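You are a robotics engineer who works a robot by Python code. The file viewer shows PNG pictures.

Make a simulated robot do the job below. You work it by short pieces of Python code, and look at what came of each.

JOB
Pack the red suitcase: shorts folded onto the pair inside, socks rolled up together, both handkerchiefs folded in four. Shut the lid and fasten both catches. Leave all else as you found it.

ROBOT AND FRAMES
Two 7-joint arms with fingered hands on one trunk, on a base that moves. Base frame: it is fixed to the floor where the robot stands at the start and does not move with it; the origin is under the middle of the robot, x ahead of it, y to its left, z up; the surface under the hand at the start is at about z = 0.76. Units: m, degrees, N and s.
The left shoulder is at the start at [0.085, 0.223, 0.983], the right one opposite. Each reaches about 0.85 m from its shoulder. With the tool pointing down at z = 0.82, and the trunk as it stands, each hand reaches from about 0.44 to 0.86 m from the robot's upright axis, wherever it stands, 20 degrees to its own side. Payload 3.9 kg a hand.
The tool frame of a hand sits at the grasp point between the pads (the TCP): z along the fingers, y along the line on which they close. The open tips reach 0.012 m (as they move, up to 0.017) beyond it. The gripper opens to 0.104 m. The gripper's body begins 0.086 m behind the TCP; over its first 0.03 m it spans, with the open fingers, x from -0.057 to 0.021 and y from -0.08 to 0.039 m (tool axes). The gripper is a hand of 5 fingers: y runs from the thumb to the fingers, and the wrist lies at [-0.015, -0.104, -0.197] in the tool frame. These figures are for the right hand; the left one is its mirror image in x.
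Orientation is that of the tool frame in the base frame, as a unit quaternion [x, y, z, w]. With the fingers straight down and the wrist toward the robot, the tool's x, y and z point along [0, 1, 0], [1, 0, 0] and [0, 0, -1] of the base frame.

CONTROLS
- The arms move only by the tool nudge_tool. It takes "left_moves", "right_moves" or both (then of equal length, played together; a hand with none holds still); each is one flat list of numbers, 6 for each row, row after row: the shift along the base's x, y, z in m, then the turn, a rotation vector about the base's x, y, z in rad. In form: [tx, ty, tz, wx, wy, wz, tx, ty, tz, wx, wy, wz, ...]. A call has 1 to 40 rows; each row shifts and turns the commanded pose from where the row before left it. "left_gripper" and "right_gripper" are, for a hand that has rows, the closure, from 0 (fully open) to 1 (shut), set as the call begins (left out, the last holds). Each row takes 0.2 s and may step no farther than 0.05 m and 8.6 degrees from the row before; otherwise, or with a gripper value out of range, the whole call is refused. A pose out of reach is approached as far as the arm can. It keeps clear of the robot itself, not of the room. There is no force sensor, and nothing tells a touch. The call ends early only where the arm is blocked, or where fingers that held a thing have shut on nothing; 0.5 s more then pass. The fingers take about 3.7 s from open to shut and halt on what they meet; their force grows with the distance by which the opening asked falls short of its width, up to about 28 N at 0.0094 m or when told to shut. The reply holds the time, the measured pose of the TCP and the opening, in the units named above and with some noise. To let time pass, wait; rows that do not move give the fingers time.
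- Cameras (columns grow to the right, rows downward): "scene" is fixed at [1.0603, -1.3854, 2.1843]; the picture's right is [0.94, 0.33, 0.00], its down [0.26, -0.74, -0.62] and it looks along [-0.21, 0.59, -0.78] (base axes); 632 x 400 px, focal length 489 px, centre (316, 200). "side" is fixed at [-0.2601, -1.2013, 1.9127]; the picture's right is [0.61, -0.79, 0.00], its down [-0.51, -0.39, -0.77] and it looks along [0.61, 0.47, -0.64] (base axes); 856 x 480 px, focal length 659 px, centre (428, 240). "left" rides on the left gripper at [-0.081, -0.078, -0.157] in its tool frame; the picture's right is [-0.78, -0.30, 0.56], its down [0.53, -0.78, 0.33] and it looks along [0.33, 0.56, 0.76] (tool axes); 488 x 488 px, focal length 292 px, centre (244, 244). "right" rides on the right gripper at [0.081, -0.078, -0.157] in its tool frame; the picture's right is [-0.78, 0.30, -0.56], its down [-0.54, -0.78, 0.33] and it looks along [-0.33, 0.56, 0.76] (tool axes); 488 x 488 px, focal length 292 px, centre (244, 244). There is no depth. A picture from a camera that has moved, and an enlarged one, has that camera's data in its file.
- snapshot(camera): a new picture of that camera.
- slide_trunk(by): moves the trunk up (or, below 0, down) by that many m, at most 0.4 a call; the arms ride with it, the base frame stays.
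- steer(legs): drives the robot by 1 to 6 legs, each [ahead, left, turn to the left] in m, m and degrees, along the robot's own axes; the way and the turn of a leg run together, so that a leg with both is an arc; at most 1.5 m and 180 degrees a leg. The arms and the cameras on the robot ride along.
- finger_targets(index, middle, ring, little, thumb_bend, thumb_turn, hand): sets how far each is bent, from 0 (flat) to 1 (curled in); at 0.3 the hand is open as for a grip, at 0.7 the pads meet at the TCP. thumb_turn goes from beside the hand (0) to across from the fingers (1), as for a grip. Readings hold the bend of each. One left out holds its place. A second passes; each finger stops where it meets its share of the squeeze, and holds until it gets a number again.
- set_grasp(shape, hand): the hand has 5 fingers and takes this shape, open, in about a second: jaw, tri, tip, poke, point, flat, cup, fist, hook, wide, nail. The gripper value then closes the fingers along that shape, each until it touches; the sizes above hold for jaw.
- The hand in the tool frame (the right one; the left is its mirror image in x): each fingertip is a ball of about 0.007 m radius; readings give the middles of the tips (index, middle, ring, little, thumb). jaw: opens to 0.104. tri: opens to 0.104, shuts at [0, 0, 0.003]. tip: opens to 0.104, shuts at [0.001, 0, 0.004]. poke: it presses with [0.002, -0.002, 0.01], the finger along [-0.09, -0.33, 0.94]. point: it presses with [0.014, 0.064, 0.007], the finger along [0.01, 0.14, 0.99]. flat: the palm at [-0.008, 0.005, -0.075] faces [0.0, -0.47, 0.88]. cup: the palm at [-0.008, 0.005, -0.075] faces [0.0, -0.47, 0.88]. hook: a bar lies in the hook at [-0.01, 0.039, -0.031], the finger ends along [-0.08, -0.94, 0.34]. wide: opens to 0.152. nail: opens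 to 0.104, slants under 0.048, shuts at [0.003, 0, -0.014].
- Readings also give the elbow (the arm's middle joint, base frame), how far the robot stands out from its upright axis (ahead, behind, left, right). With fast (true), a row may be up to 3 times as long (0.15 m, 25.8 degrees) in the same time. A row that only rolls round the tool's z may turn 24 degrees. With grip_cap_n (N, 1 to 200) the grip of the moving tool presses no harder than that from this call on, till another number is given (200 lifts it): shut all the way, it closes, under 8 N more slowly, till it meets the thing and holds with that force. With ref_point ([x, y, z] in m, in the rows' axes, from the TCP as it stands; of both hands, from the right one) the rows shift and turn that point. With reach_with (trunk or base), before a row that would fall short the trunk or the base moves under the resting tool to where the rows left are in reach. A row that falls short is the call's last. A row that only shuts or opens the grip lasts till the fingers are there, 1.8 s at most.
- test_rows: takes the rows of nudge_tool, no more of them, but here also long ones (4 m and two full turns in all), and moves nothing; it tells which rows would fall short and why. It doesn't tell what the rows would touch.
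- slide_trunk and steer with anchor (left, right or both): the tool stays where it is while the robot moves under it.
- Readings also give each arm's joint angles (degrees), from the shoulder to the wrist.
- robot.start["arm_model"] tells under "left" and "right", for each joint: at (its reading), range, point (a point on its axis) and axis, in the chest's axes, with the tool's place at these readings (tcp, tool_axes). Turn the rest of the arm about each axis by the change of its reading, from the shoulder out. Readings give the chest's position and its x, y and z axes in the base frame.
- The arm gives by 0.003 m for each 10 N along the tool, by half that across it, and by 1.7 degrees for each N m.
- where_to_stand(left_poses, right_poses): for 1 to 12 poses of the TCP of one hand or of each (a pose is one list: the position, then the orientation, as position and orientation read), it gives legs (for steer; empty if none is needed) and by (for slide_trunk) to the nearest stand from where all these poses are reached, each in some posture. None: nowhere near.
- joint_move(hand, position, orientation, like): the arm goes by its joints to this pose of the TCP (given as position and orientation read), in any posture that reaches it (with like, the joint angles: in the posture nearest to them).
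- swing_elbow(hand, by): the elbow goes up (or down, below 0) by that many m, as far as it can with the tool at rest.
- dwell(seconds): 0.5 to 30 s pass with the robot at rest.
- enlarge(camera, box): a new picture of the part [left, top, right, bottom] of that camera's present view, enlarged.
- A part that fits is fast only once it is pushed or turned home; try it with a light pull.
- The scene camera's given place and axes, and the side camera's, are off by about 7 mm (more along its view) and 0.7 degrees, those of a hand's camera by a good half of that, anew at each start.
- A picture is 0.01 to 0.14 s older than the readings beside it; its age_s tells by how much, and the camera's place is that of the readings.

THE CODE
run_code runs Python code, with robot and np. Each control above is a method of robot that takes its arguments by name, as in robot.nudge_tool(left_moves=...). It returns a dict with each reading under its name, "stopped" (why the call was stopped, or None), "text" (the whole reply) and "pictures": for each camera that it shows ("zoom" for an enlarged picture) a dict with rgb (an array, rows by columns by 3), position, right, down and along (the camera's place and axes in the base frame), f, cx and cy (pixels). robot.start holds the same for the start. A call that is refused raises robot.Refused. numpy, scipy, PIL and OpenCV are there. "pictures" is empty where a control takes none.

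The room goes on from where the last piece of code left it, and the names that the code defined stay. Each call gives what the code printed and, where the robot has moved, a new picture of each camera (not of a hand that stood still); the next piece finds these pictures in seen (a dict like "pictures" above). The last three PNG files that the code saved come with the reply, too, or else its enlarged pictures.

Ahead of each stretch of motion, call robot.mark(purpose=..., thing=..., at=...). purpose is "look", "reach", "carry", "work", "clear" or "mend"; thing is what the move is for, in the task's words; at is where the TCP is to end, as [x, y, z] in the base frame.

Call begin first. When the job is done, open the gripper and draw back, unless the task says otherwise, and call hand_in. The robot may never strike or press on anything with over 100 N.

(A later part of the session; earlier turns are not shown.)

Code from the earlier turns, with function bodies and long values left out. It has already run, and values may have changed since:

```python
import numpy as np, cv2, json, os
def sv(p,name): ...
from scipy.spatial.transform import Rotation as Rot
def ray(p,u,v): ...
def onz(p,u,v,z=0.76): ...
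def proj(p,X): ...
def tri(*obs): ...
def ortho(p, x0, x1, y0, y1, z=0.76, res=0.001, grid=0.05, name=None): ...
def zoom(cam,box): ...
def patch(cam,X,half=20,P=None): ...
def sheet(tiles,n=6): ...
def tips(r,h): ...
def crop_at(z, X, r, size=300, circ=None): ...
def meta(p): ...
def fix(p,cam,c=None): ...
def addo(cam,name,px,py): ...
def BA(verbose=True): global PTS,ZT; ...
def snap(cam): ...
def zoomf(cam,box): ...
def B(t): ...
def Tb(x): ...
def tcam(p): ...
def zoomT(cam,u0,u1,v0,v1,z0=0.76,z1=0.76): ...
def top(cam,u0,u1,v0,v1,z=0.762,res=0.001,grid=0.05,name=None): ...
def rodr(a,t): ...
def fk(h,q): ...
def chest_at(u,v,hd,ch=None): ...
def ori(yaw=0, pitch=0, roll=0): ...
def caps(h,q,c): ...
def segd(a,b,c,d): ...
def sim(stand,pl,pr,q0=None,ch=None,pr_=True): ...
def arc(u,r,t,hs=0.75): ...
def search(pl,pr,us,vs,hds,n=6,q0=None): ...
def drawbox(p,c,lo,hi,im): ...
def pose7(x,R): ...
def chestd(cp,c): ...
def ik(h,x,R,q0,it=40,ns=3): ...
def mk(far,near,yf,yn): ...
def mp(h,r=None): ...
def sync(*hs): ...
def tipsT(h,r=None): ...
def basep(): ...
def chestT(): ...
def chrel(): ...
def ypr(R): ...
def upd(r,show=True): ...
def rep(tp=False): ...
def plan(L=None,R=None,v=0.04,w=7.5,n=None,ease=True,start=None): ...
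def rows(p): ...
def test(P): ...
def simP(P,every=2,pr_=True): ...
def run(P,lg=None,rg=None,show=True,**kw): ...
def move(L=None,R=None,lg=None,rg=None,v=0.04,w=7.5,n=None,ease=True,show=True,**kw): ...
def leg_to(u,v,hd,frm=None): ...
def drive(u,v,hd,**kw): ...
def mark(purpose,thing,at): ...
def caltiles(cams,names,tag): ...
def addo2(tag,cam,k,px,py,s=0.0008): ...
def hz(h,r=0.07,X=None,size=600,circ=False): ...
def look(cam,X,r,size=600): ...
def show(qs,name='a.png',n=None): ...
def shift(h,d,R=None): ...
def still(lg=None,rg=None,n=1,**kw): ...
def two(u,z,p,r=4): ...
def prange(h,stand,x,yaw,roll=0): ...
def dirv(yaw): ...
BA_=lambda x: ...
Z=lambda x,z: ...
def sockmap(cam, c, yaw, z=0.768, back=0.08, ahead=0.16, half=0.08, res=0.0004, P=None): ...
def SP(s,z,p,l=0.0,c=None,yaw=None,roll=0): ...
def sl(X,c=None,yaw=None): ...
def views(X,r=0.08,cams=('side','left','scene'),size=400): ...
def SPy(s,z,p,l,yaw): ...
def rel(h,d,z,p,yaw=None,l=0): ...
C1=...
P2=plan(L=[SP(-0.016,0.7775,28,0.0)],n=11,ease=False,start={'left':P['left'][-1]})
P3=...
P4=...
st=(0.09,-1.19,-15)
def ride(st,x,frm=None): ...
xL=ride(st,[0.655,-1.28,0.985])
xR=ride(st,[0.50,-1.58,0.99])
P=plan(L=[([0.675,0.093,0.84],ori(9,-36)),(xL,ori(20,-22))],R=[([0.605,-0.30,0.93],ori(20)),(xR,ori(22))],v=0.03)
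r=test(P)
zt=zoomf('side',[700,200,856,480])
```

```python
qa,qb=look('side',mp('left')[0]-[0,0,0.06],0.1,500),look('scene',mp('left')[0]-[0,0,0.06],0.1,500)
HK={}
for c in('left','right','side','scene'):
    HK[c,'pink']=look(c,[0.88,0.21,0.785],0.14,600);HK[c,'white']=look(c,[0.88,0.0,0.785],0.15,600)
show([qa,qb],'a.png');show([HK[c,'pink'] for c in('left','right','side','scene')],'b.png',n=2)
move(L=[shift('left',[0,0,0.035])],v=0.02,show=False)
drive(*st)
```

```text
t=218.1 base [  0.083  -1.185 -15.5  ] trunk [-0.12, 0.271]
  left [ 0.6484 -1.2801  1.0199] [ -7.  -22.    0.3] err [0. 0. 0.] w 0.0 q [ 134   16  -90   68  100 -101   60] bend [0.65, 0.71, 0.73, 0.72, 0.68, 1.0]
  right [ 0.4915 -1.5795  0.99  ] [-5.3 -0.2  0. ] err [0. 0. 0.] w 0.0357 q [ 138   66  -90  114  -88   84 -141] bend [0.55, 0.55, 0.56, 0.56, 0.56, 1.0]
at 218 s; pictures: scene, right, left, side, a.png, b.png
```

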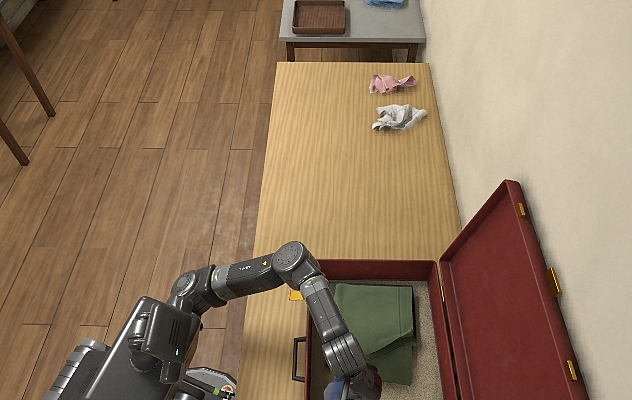

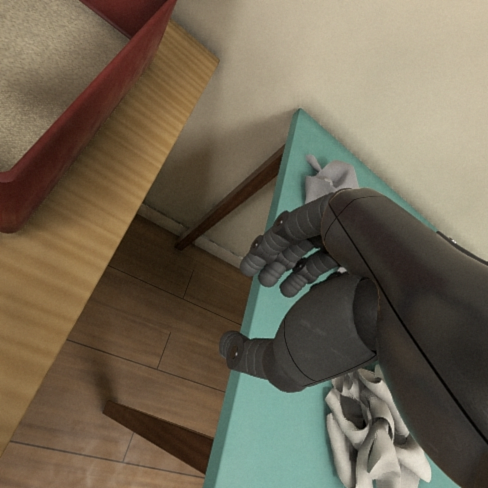

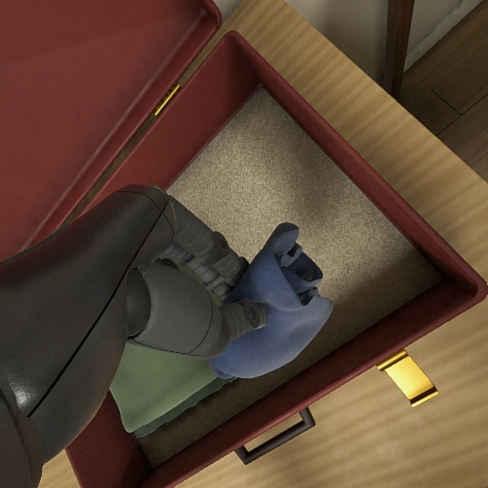

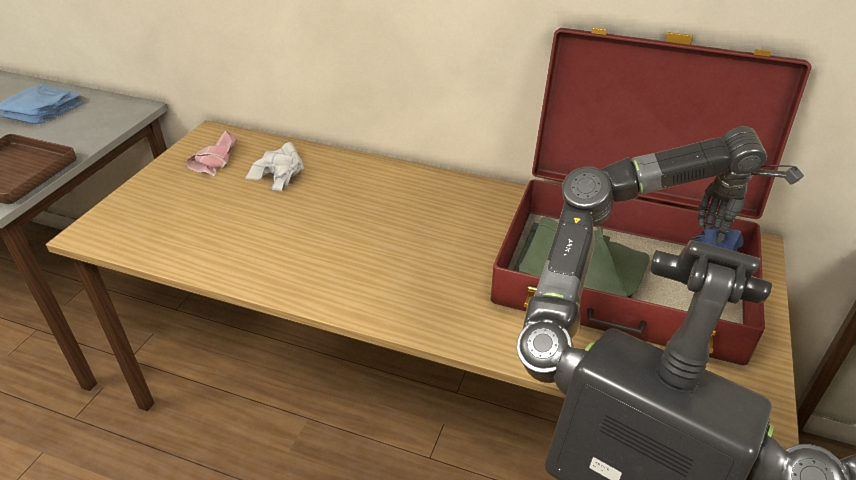

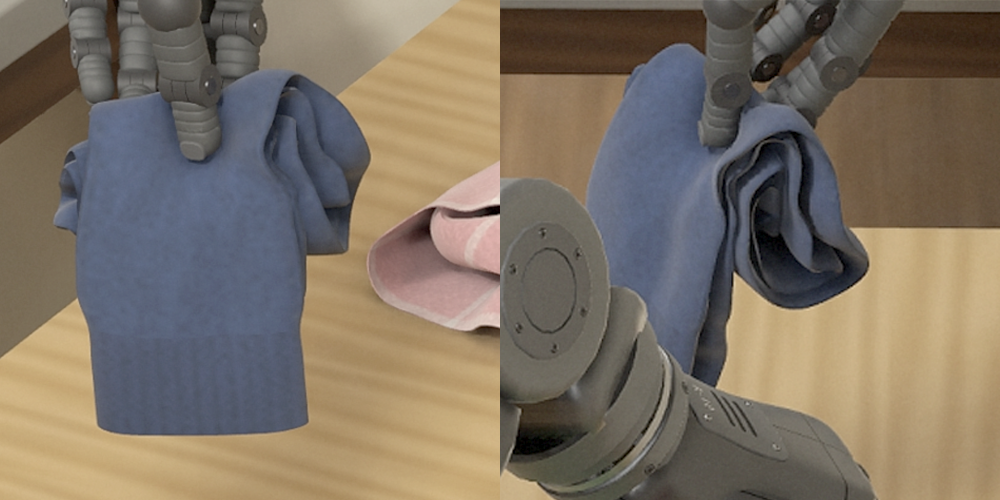

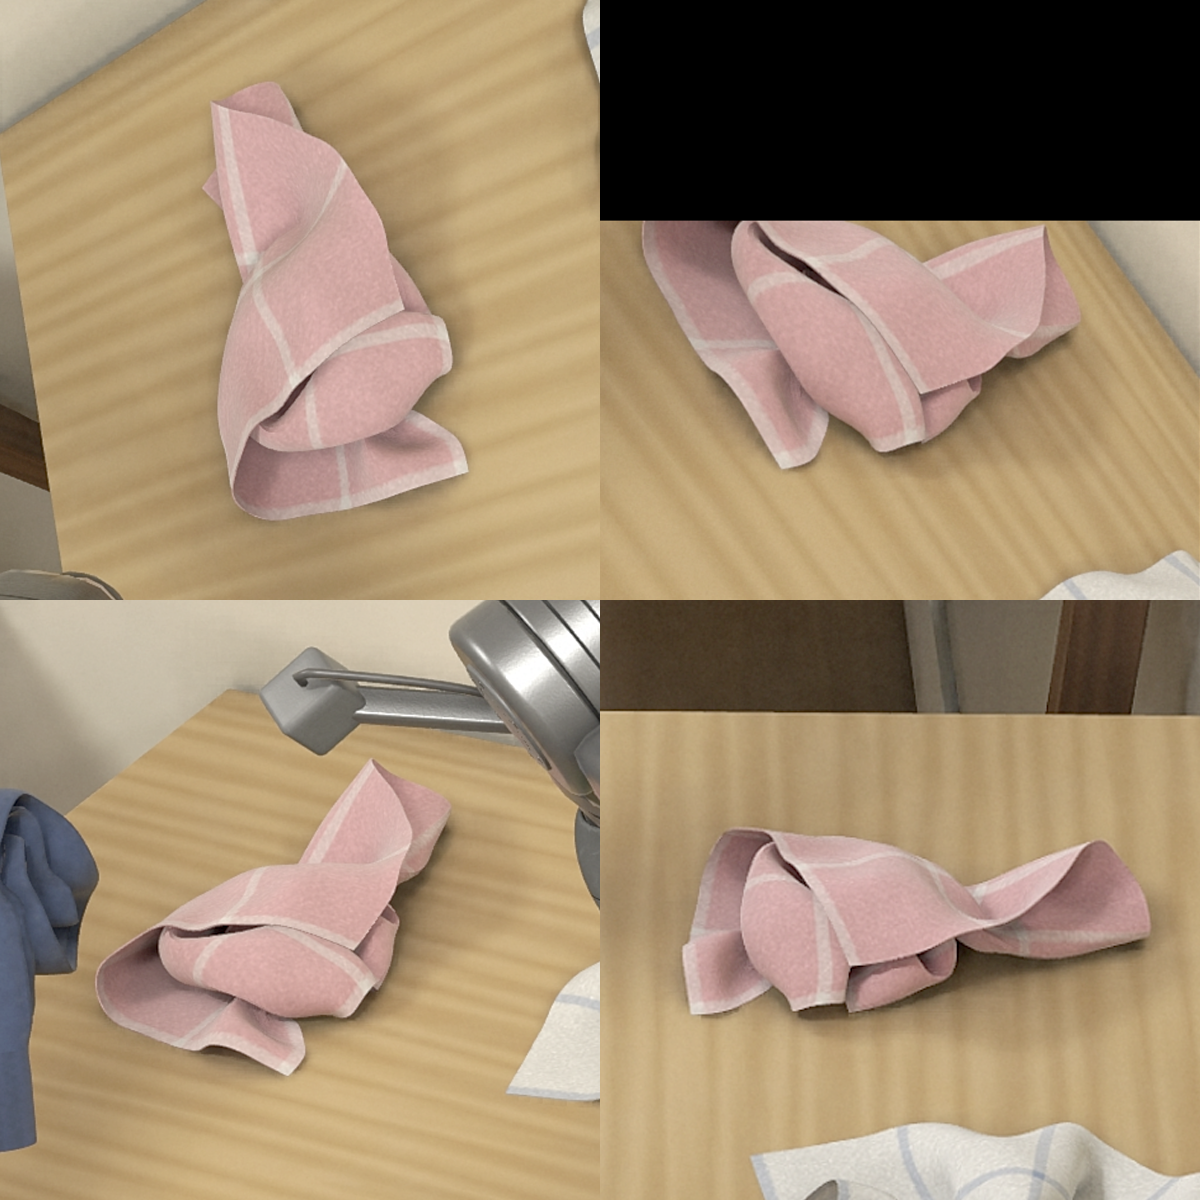

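```python
o,d=ray(qa,203,434)
for u in(0.58,0.59,0.60): print(o+d*(u-o[0])/d[0])
vS=-1.305
P=plan(L=[([0.685,vS,0.94],ori(-3,-20)),([0.688,vS,0.895],ori(0,-20)),([0.668,vS,0.868],ori(0,-20)),([0.625,vS,0.835],ori(0,-24))],v=0.018)
P2=plan(L=[([0.625,vS,0.815],ori(0,-34)),([0.64,vS,0.803],ori(0,-44))],v=0.012,start={'left':P['left'][-1]})
r=test({'left':P['left']+P2['left'][1:]});print(simP(P,pr_=False))
if r['text'].startswith('every'):
    run(P);X=np.array([0.64,vS,0.80]);show([look('left',X,0.09),look('right',X,0.09)])
```

```text
[0.58   0.1681 0.8464]
[0.59   0.1785 0.8374]
[0.6    0.1889 0.8284]
every row is in reach
left fingertips at the last pose, as now bent (base frame): [[1.006, -1.057, 0.793], [1.0, -1.041, 0.797], [0.994, -1.027, 0.806], [1.0, -1.007, 0.811], [0.993, -1.058, 0.809]]
[np.float64(2.1835855261544894e-07), np.float64(0.17745659314300602), np.float64(0.20907552669426865)]
t=222.3 base [  0.084  -1.184 -15.5  ] trunk [-0.12, 0.271]
  left [ 0.6248 -1.3041  0.8345] [ -0.1 -24.    0.1] err [-0.2  0.9 -0.5] w 0.0 q [120  18 -98  86  91 -86  82] bend [0.66, 0.71, 0.73, 0.72, 0.68, 1.0]
  right [ 0.4921 -1.5789  0.9899] [-5.3 -0.2  0. ] err [ 0.6  0.5 -0.1] w 0.0357 q [ 138   66  -90  114  -88   84 -141] bend [0.55, 0.55, 0.56, 0.56, 0.56, 1.0]
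at 222 s; pictures: scene, left, side, a.png
```

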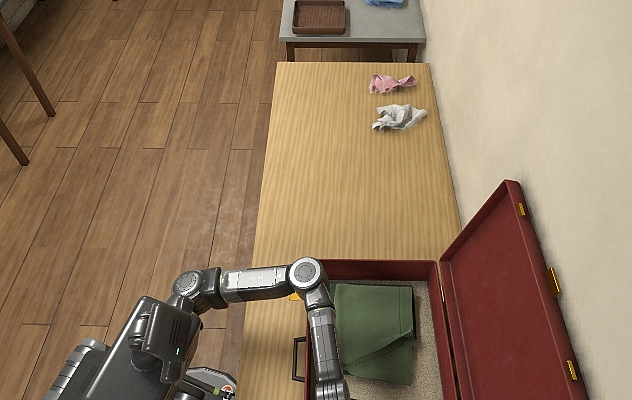

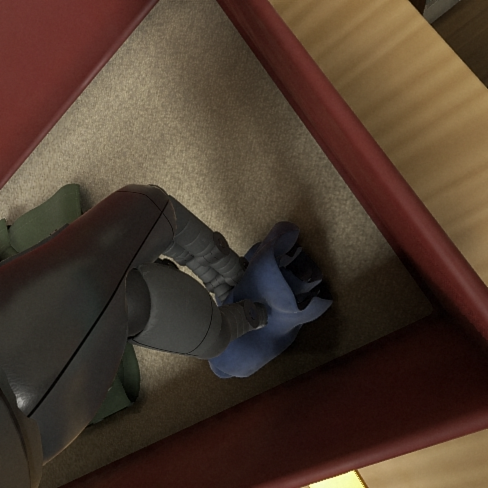

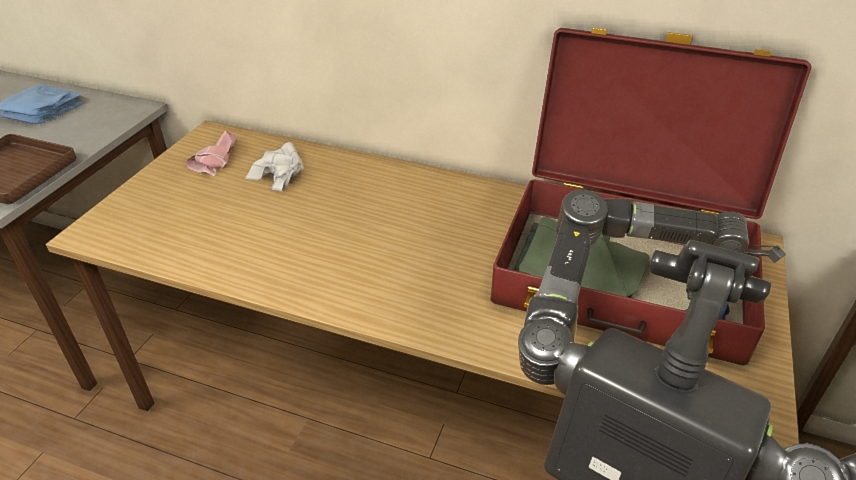

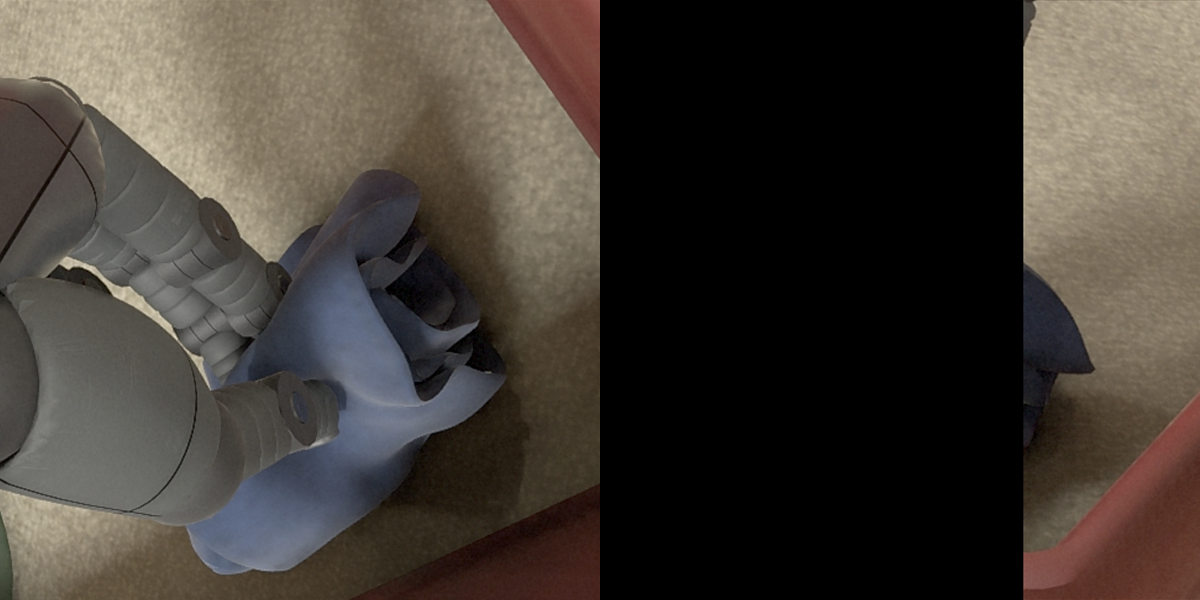

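```python
P2=plan(L=[([0.628,vS,0.818],ori(0,-33)),([0.652,vS,0.806],ori(0,-45))],v=0.012)
P3=plan(L=[([0.660,vS,0.810],ori(0,-44)),([0.678,vS,0.826],ori(0,-38)),([0.682,vS,0.86],ori(0,-28))],n=8,start={'left':P2['left'][-1]})
r=test({'left':P2['left']+P3['left'][1:]})
if r['text'].startswith('every'):
    run(P2);X=np.array([0.64,vS,0.79]);q=[look('left',X,0.09)]
    mark('clear','socks',[0.68,vS,0.98])
    run(P3,lg=0.66);show(q+[look('left',X,0.09)])
    ortho(tcam(snap('left')),0.53,0.78,-1.42,-1.17,z=0.78,res=0.0005,grid=0.02,name='b.png')
```

```text
every row is in reach
left fingertips at the last pose, as now bent (base frame): [[1.049, -1.043, 0.851], [1.042, -1.028, 0.854], [1.033, -1.015, 0.862], [1.038, -0.995, 0.87], [1.031, -1.045, 0.862]]
t=224.0 base [  0.084  -1.184 -15.5  ] trunk [-0.12, 0.271]
  left [ 0.6522 -1.3041  0.8063] [  0.  -44.9   0.2] err [0.2 0.9 0.3] w 0.0 q [111  11 -94  57 103 -94  61] bend [0.66, 0.71, 0.73, 0.72, 0.68, 1.0]
  right [ 0.4919 -1.5788  0.9901] [-5.3 -0.2  0. ] err [0.4 0.7 0.1] w 0.0357 q [ 138   66  -90  114  -88   84 -141] bend [0.55, 0.55, 0.56, 0.56, 0.56, 1.0]
t=226.0 base [  0.084  -1.184 -15.5  ] trunk [-0.12, 0.271]
  left [ 0.682  -1.3044  0.8599] [ -0.1 -27.9   0. ] err [ 0.   0.6 -0.1] w 0.0342 q [119  14 -96  66  95 -89  67] bend [0.56, 0.57, 0.56, 0.56, 0.57, 1.0]
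  right [ 0.492  -1.5789  0.9899] [-5.3 -0.2  0. ] err [ 0.5  0.6 -0.1] w 0.0357 q [ 138   66  -90  114  -88   84 -141] bend [0.55, 0.55, 0.56, 0.56, 0.56, 1.0]
at 226 s; pictures: scene, left, side, a.png, b.png
```

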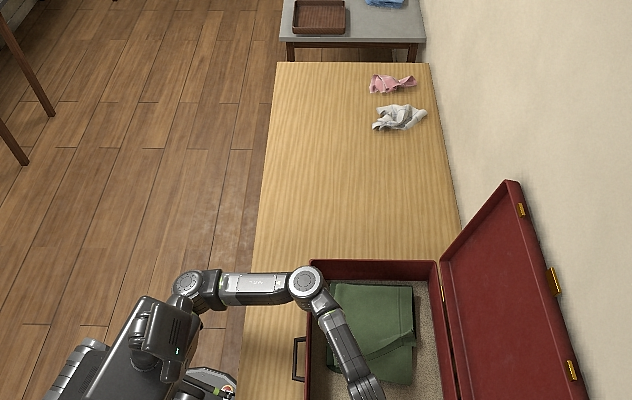

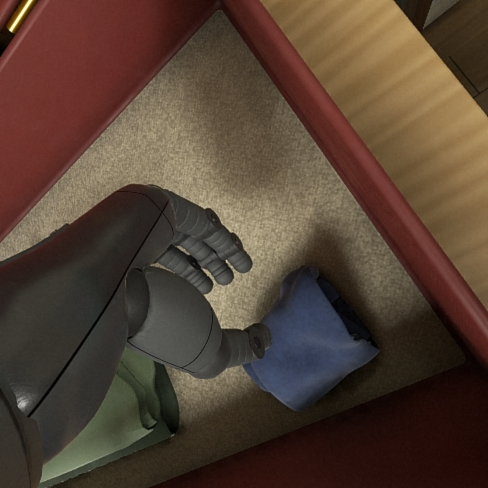

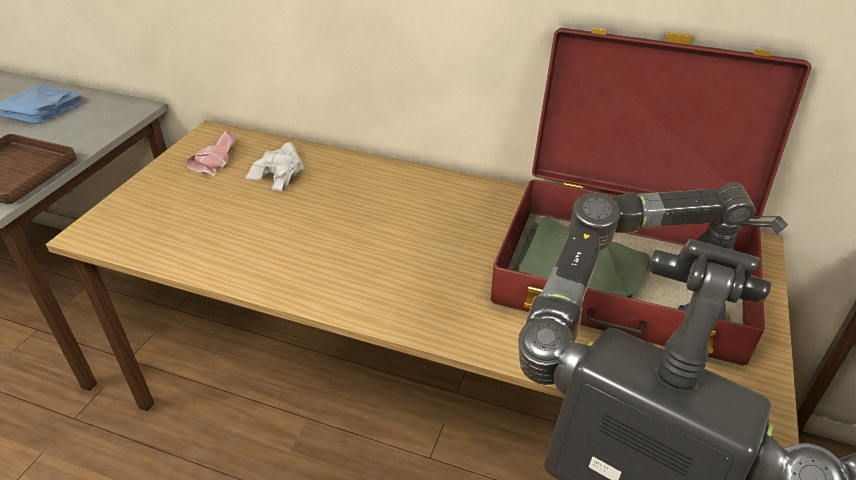

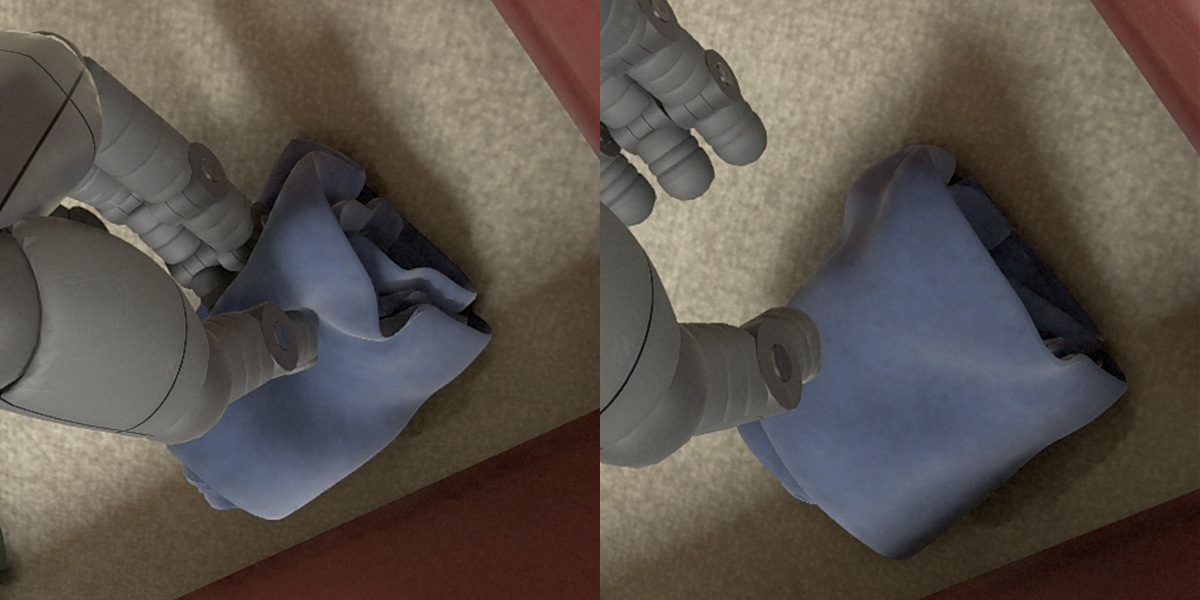

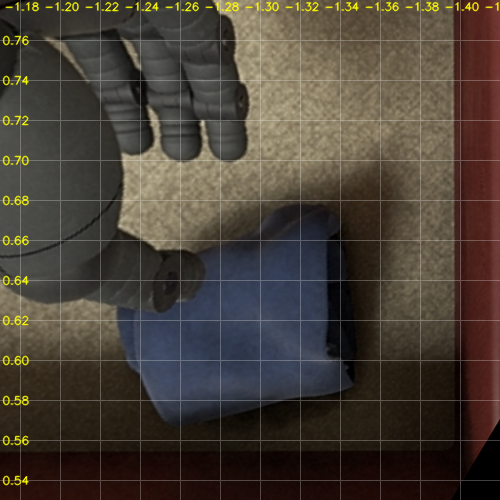

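```python
HK['side','white']=look('side',[0.86,0.0,0.785],0.13,600);HK['scene','white']=look('scene',[0.88,0.0,0.785],0.14,600)
show([HK[c,'white'] for c in('left','right','side','scene')],'a.png',n=2)
top('scene',0.74,1.06,-0.14,0.34,z=0.763,res=0.0005,grid=0.02,name='b.png')
```

```text
at 226 s; pictures: a.png, b.png
```

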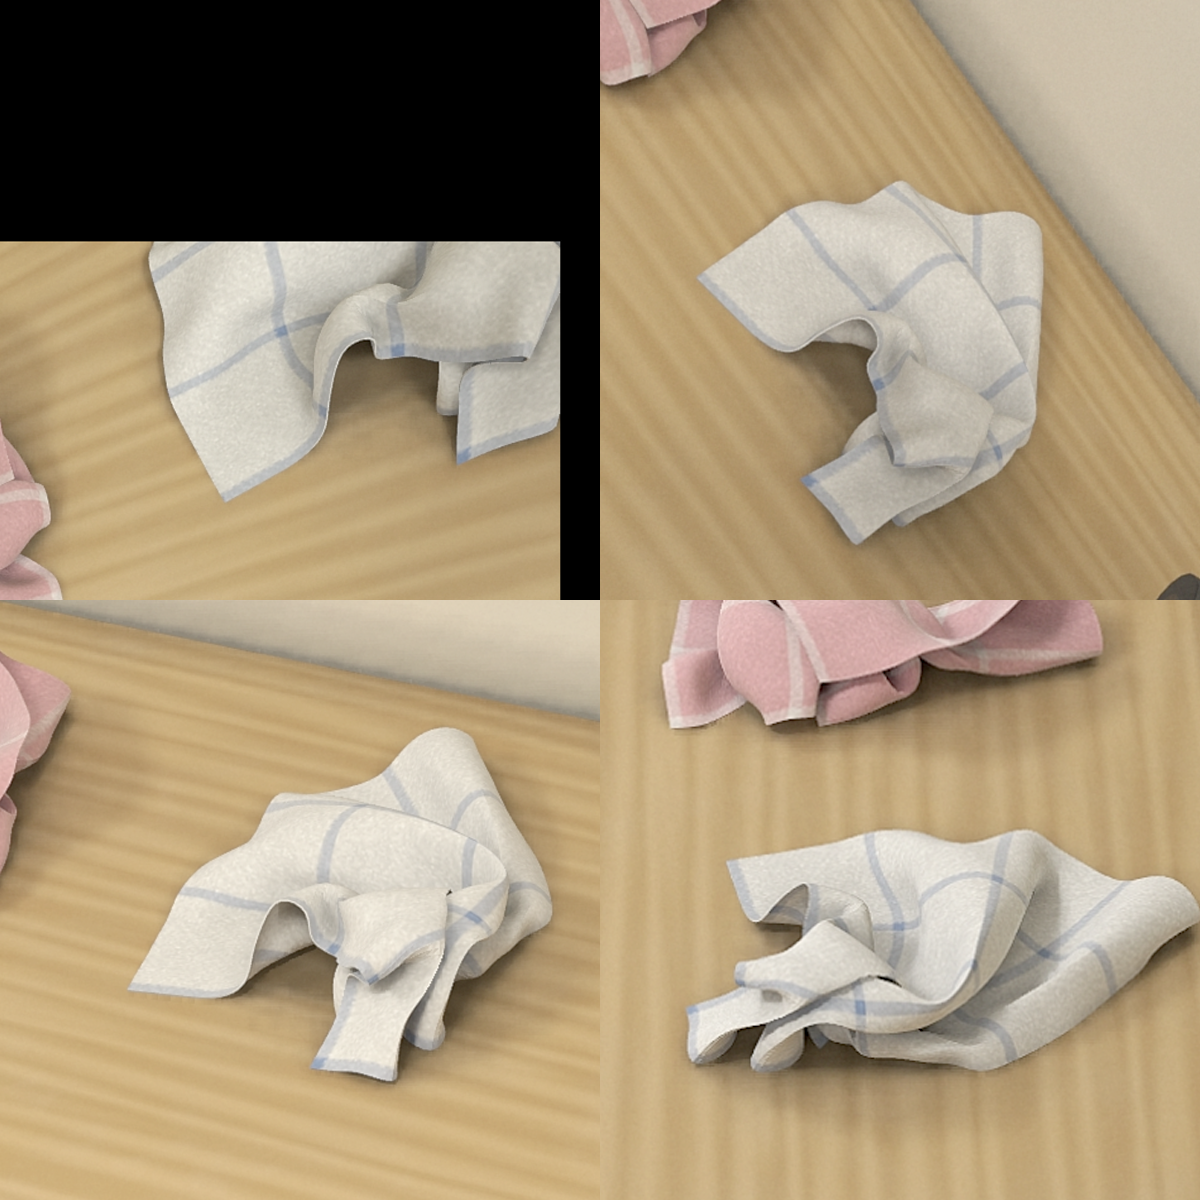

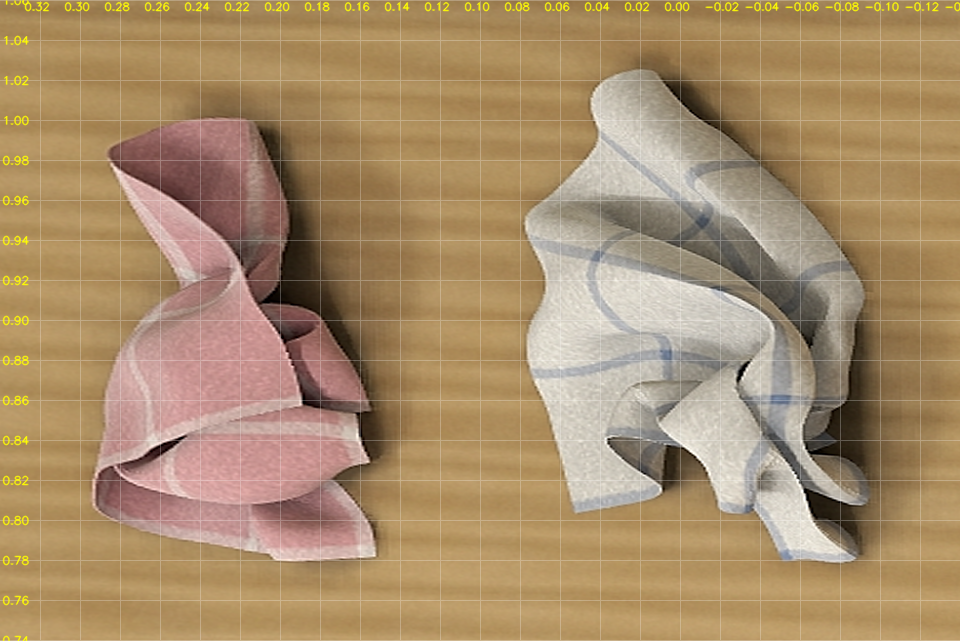

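```python
def T4(name,**k):
    X,e=tri(*[(HK[c,name],*uv) for c,uv in k.items()]);return X,np.round(np.array(e)*1000,1)
print('A',*T4('white',left=(224,501),right=(97,278),side=(129,391),scene=(127,260)))
print('A line1 on left edge',*T4('white',left=(170,397),right=(191,211),side=(183,290),scene=(269,235)))
print('A edge bend',*T4('white',left=(310,452),right=(185,351),side=(232,396),scene=(157,320)))
print('A cross',*T4('white',left=(281,331),right=(274,310),scene=(304,326)))
print('B',*T4('white',left=(459,464),right=(203,481),side=(311,467),scene=(88,408)))
print('B x-edge bend',*T4('white',left=(556,426),right=(257,544),side=(395,479),scene=(88,455)))
print('B y-edge',*T4('white',left=(462,372),side=(345,400),scene=(150,388)))
print('mid line',*T4('white',left=(397,352),right=(279,385)))
print('P1',*T4('pink',left=(468,472),right=(182,469),side=(288,475),scene=(93,415)))
print('P1 line',*T4('pink',left=(346,505),right=(97,352),side=(186,448),scene=(82,347)))
print('P2',*T4('pink',left=(402,308),right=(320,393),side=(357,348),scene=(250,366)))
print('P2 line a',*T4('pink',left=(294,380),right=(205,272),side=(226,324),scene=(213,285)))
print('P2 line b',*T4('pink',left=(345,165),right=(425,330),side=(405,252),scene=(380,320)))
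print('P3',*T4('pink',left=(211,101),right=(445,227),side=(372,160),scene=(490,242)))
```

```text
A [0.8048 0.0551 0.7612] [1.3 0.3 1.3 0.6]
A line1 on left edge [0.8729 0.0693 0.767 ] [0.4 1.1 0.5 0.8]
A edge bend [0.8152 0.0087 0.7634] [1.5 3.3 2.3 1.1]
A cross [0.8848 0.009  0.7616] [0.8 0.9 0.5]
B [ 0.7803 -0.0502  0.762 ] [0.7 0.5 1.5 0.4]
B x-edge bend [ 0.7797 -0.0885  0.7662] [1.1 0.3 1.7 1.5]
B y-edge [ 0.8095 -0.0542  0.78  ] [5.2 3.5 2.4]
mid line [ 0.8346 -0.0331  0.784 ] [0. 0.]
P1 [0.783  0.1551 0.7611] [0.6 0.6 1.  0.3]
P1 line [0.7852 0.2134 0.7598] [4.1 1.7 0.9 6.2]
P2 [0.8545 0.1625 0.7843] [1.1 0.3 0.4 1. ]
P2 line a [0.8397 0.2194 0.7902] [1.8 2.5 3.1 3.3]
P2 line b [0.9122 0.1691 0.8051] [2.1 2.  3.4 0.9]
P3 [0.9672 0.2218 0.8113] [2.8 1.2 1.3 1.9]
at 226 s; pictures: none, as the robot has not moved
```

```python
st=(0.10,-0.07,0)
move(L=[([0.684,vS,0.91],ori(-4,-18)),([0.67,-1.26,0.975],ori(-18,-4))],lg=0.78,v=0.035,show=False)
gA=np.array([0.833,0.038,0])
mark('reach','white handkerchief',Z(gA,0.771))
drive(*st)
P=plan(L=[(Z(gA,0.87)-[0.03,0,0],ori(-12,2)),(Z(gA,0.805),ori(-15,2))],v=0.035)
r=test(P);print(simP(P,pr_=False))
if r['text'].startswith('every'):
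    run(P);ortho(tcam(snap('left')),0.76,0.92,-0.1,0.1,z=0.762,res=0.0003,grid=0.02,name='a.png')
```

```text
t=234.0 base [ 0.091 -0.104  0.6  ] trunk [-0.121, 0.271]
  left [ 0.6726 -0.0088  0.9748] [-1.7 -3.9 -0.1] err [0. 0. 0.] w 0.0207 q [132  29 -92  92  85 -84  62] bend [0.61, 0.61, 0.61, 0.61, 0.62, 1.0]
  right [ 0.5895 -0.3651  0.99  ] [10.7 -0.3 -0. ] err [0. 0. 0.] w 0.0357 q [ 138   66  -90  114  -88   83 -141] bend [0.55, 0.55, 0.56, 0.56, 0.56, 1.0]
every row is in reach
left fingertips at the last pose, as now bent (base frame): [[0.801, 0.282, 0.802], [0.8, 0.299, 0.802], [0.801, 0.315, 0.806], [0.802, 0.33, 0.818], [0.764, 0.286, 0.801]]
[np.float64(8.67379217184701e-12), np.float64(0.19626988212572755), np.float64(0.21652685834593638)]
t=236.3 base [ 0.092 -0.104  0.6  ] trunk [-0.121, 0.271]
  left [0.8328 0.0385 0.804 ] [-14.8   1.8  -0. ] err [-0.2  0.5 -1. ] w 0.0207 q [109  25 -96  64  78 -53  29] bend [0.61, 0.61, 0.61, 0.61, 0.62, 1.0]
  right [ 0.5895 -0.3648  0.9901] [10.7 -0.3 -0. ] err [-0.   0.2  0.1] w 0.0357 q [ 138   66  -90  114  -88   84 -141] bend [0.55, 0.55, 0.56, 0.56, 0.56, 1.0]
at 236 s; pictures: scene, right, left, side, a.png
```

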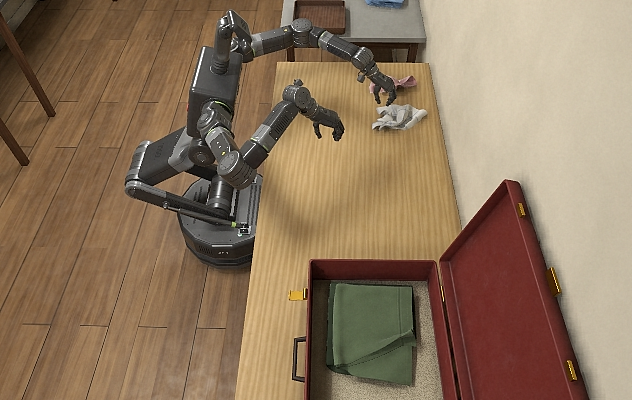

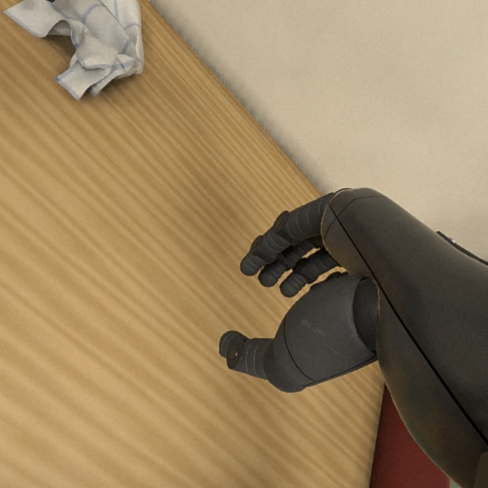

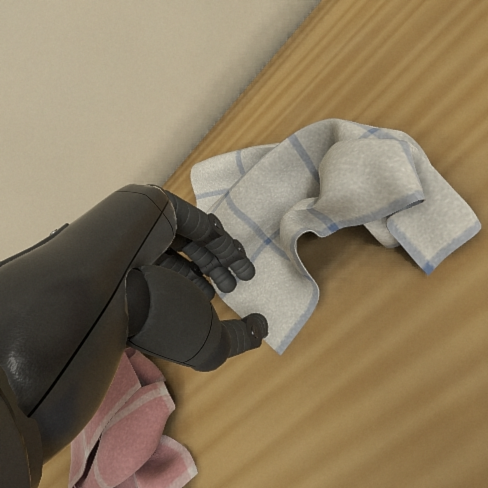

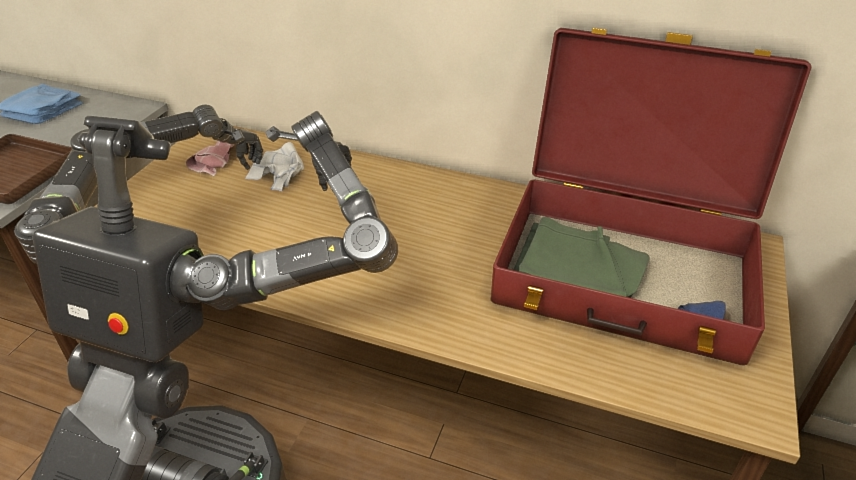

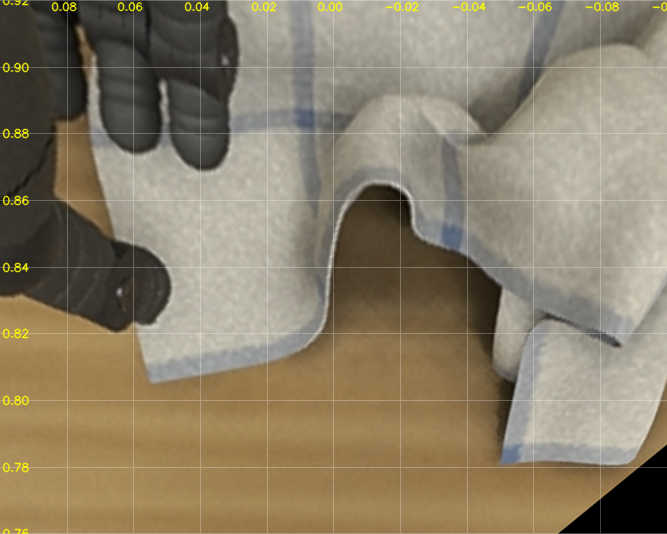

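```python
gA=np.array([0.8335,0.037,0])
move(L=[(Z(gA,0.782),ori(-15,2)),(Z(gA,0.769),ori(-15,2.5))],lg=0.755,v=0.012,show=False);print(tipsT('left'))
move(L=[(Z(gA+0.002*dirv(-15),0.7688),ori(-15,8))],lg=1,n=7,ease=False);print(tipsT('left'))
q=[hz('left',0.06)]
mark('work','white handkerchief',[0.68,0.06,0.81])
move(L=[([0.828,0.038,0.79],ori(-15,6)),([0.79,0.048,0.805],ori(-18,4))],v=0.015)
show(q+[hz('left',0.06)])
```

```text
[[0.8507 0.0258 0.7694]
 [0.8556 0.0421 0.7691]
 [0.8598 0.0576 0.7735]
 [0.8659 0.0722 0.7866]
 [0.8132 0.0413 0.7684]]
t=239.7 base [ 0.092 -0.104  0.6  ] trunk [-0.121, 0.271]
  left [0.8351 0.036  0.772 ] [-15.1   8.   -0. ] err [-0.4 -0.5  3.2] w 0.0 q [105  28 -97  69  67 -45  37] bend [0.69, 0.72, 0.72, 0.72, 0.7, 1.0]
  right [ 0.5898 -0.3649  0.9897] [10.7 -0.3 -0. ] err [ 0.3  0.1 -0.3] w 0.0357 q [ 138   66  -90  114  -88   83 -141] bend [0.55, 0.55, 0.56, 0.56, 0.56, 1.0]
[[0.8385 0.0304 0.7682]
 [0.8384 0.048  0.7692]
 [0.8425 0.0623 0.7716]
 [0.8458 0.0776 0.785 ]
 [0.8343 0.0382 0.7697]]
t=241.5 base [ 0.091 -0.104  0.6  ] trunk [-0.121, 0.271]
  left [0.7899 0.0484 0.8047] [-17.7   4.1   0.1] err [-0.1  0.4 -0.3] w 0.0 q [110  34 -97  80  72 -51  36] bend [0.67, 0.71, 0.71, 0.71, 0.71, 1.0]
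  right [ 0.5897 -0.3647  0.9901] [10.7 -0.3 -0. ] err [0.2 0.4 0.1] w 0.0357 q [ 138   66  -90  114  -88   84 -141] bend [0.55, 0.55, 0.56, 0.56, 0.56, 1.0]
at 241 s; pictures: scene, left, side, a.png
```

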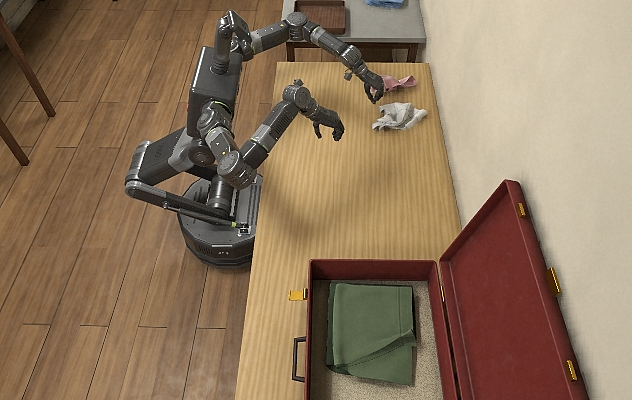

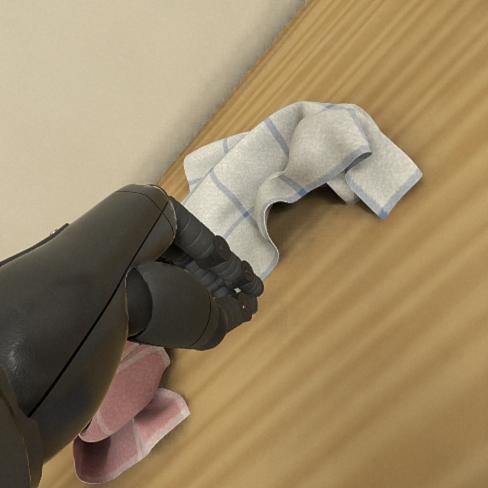

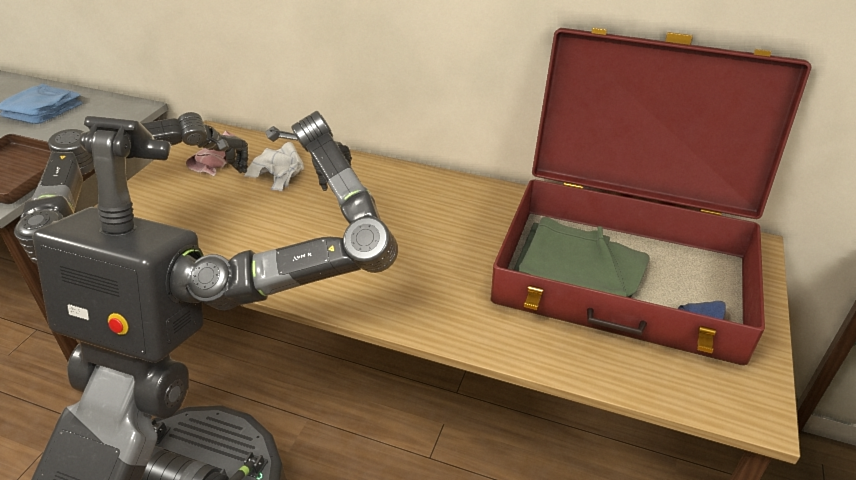

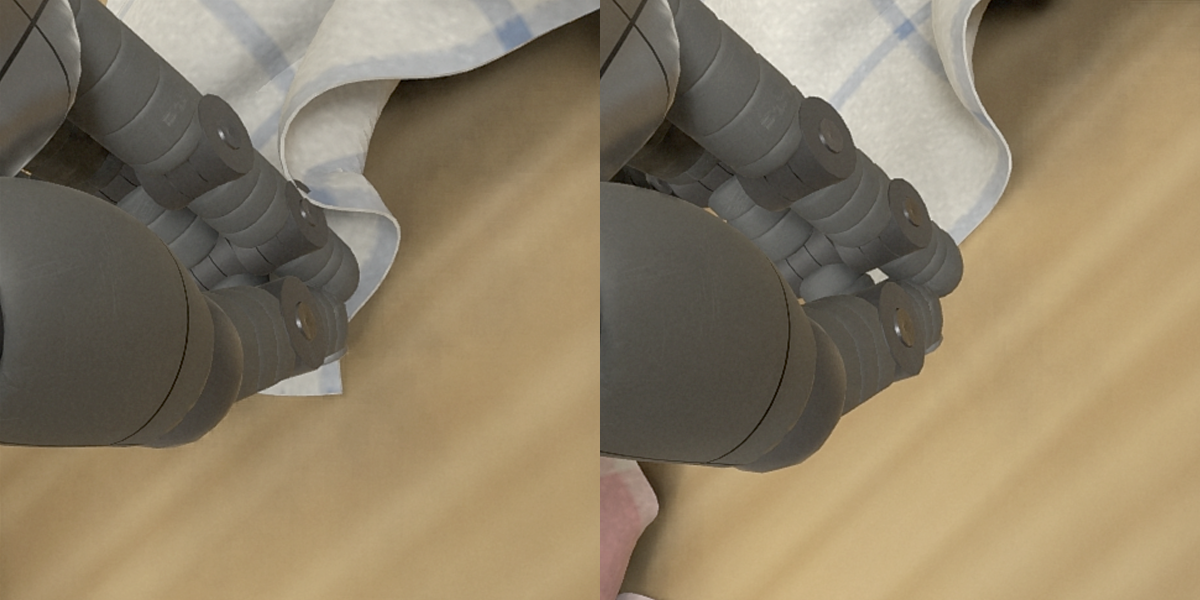

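```python
XB=np.array([0.80,-0.05,0.77])
V={c:look(c,XB,0.065,600) for c in('left','right','side','scene')}
show(list(V.values()),'a.png',n=2)
top('scene',0.74,1.06,-0.14,0.18,z=0.763,res=0.0005,grid=0.02,name='b.png')
```

```text
at 241 s; pictures: a.png, b.png
```

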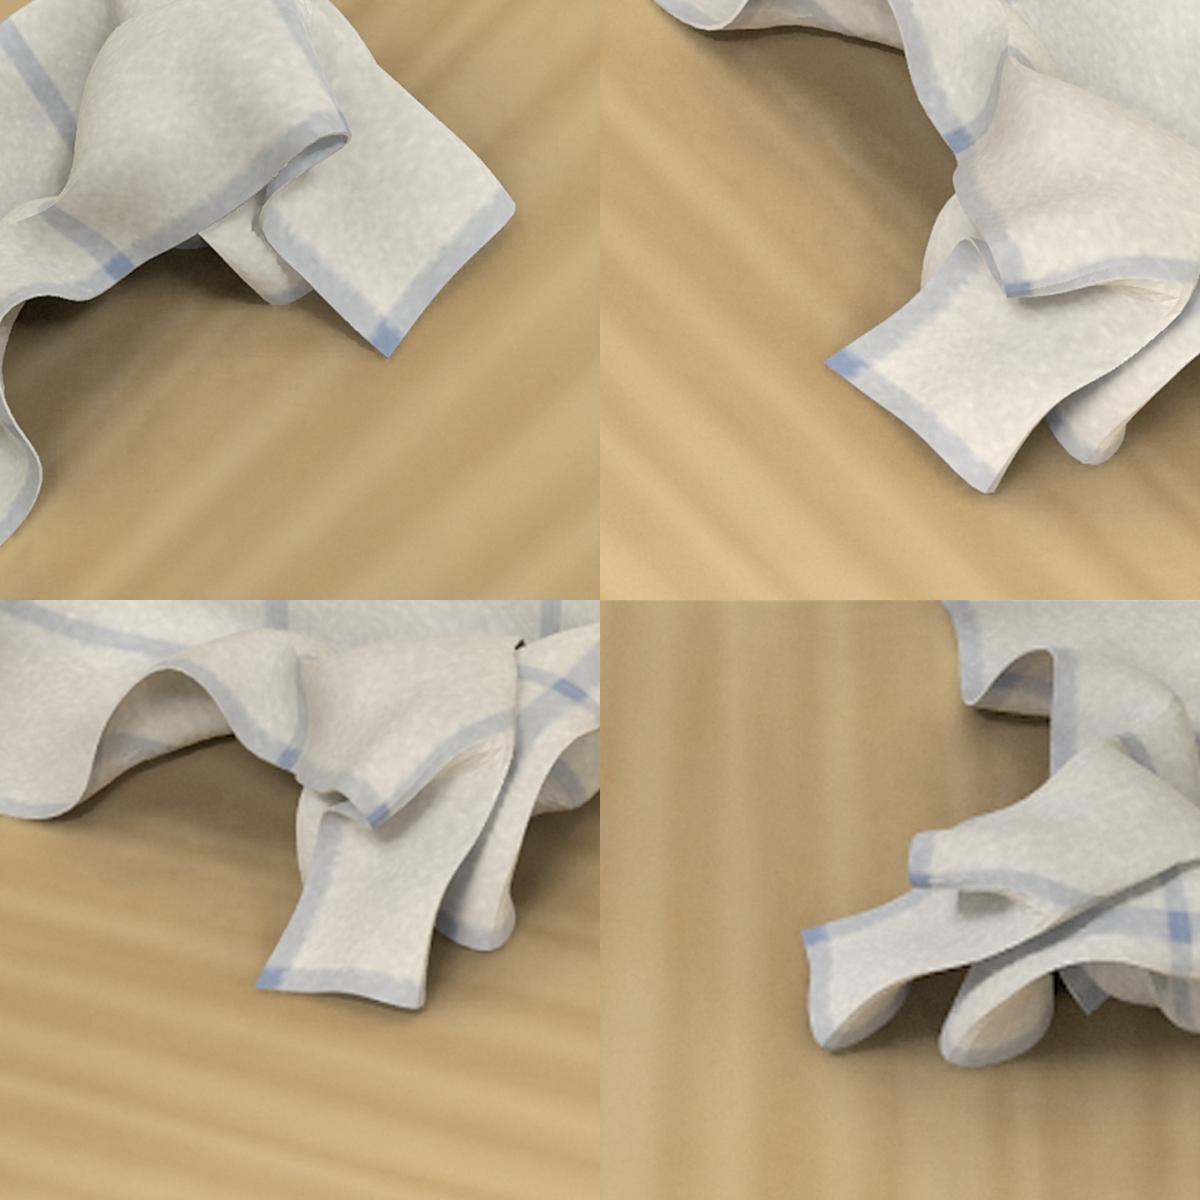

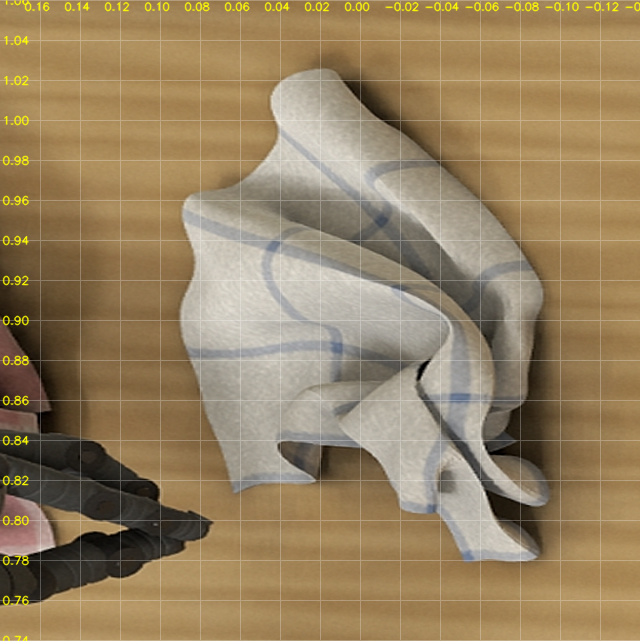

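```python
mark('mend','white handkerchief',[0.72,0.10,0.771])
g0=np.array([0.851,0.049,0])
move(L=[([0.825,0.049,0.80],ori(-8,3)),(Z(g0,0.785),ori(0,2)),(Z(g0,0.7695),ori(0,2))],lg=0.62,v=0.012,n=9,show=False);print(tipsT('left'))
q=[hz('left',0.09)]
P=plan(L=[([0.79,0.072,0.7695],ori(-3,2)),([0.725,0.105,0.7695],ori(-8,2))],v=0.015);test(P);run(P)
show(q+[look('left',[0.8,0.03,0.77],0.14)]);top('scene',0.64,1.06,-0.14,0.2,z=0.763,res=0.0006,grid=0.02,name='b.png')
```

```text
[[0.8773 0.0436 0.7705]
 [0.8777 0.0589 0.7702]
 [0.8776 0.0777 0.7737]
 [0.8797 0.0915 0.7868]
 [0.8224 0.0482 0.7693]]
every row is in reach
left fingertips at the last pose, as now bent (base frame): [[0.688, 0.317, 0.768], [0.685, 0.334, 0.767], [0.682, 0.35, 0.771], [0.681, 0.365, 0.783], [0.632, 0.314, 0.766]]
t=246.2 base [ 0.091 -0.104  0.6  ] trunk [-0.121, 0.271]
  left [0.7254 0.1049 0.7727] [-8.   1.8 -0.1] err [ 0.4 -0.1  3.2] w 0.0417 q [ 110   46 -101   98   62  -55   54] bend [0.55, 0.54, 0.55, 0.55, 0.53, 1.0]
  right [ 0.5895 -0.3647  0.99  ] [10.7 -0.3 -0. ] err [0.  0.4 0. ] w 0.0357 q [ 138   66  -90  114  -89   83 -141] bend [0.55, 0.55, 0.56, 0.56, 0.56, 1.0]
at 246 s; pictures: scene, left, side, a.png, b.png
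```

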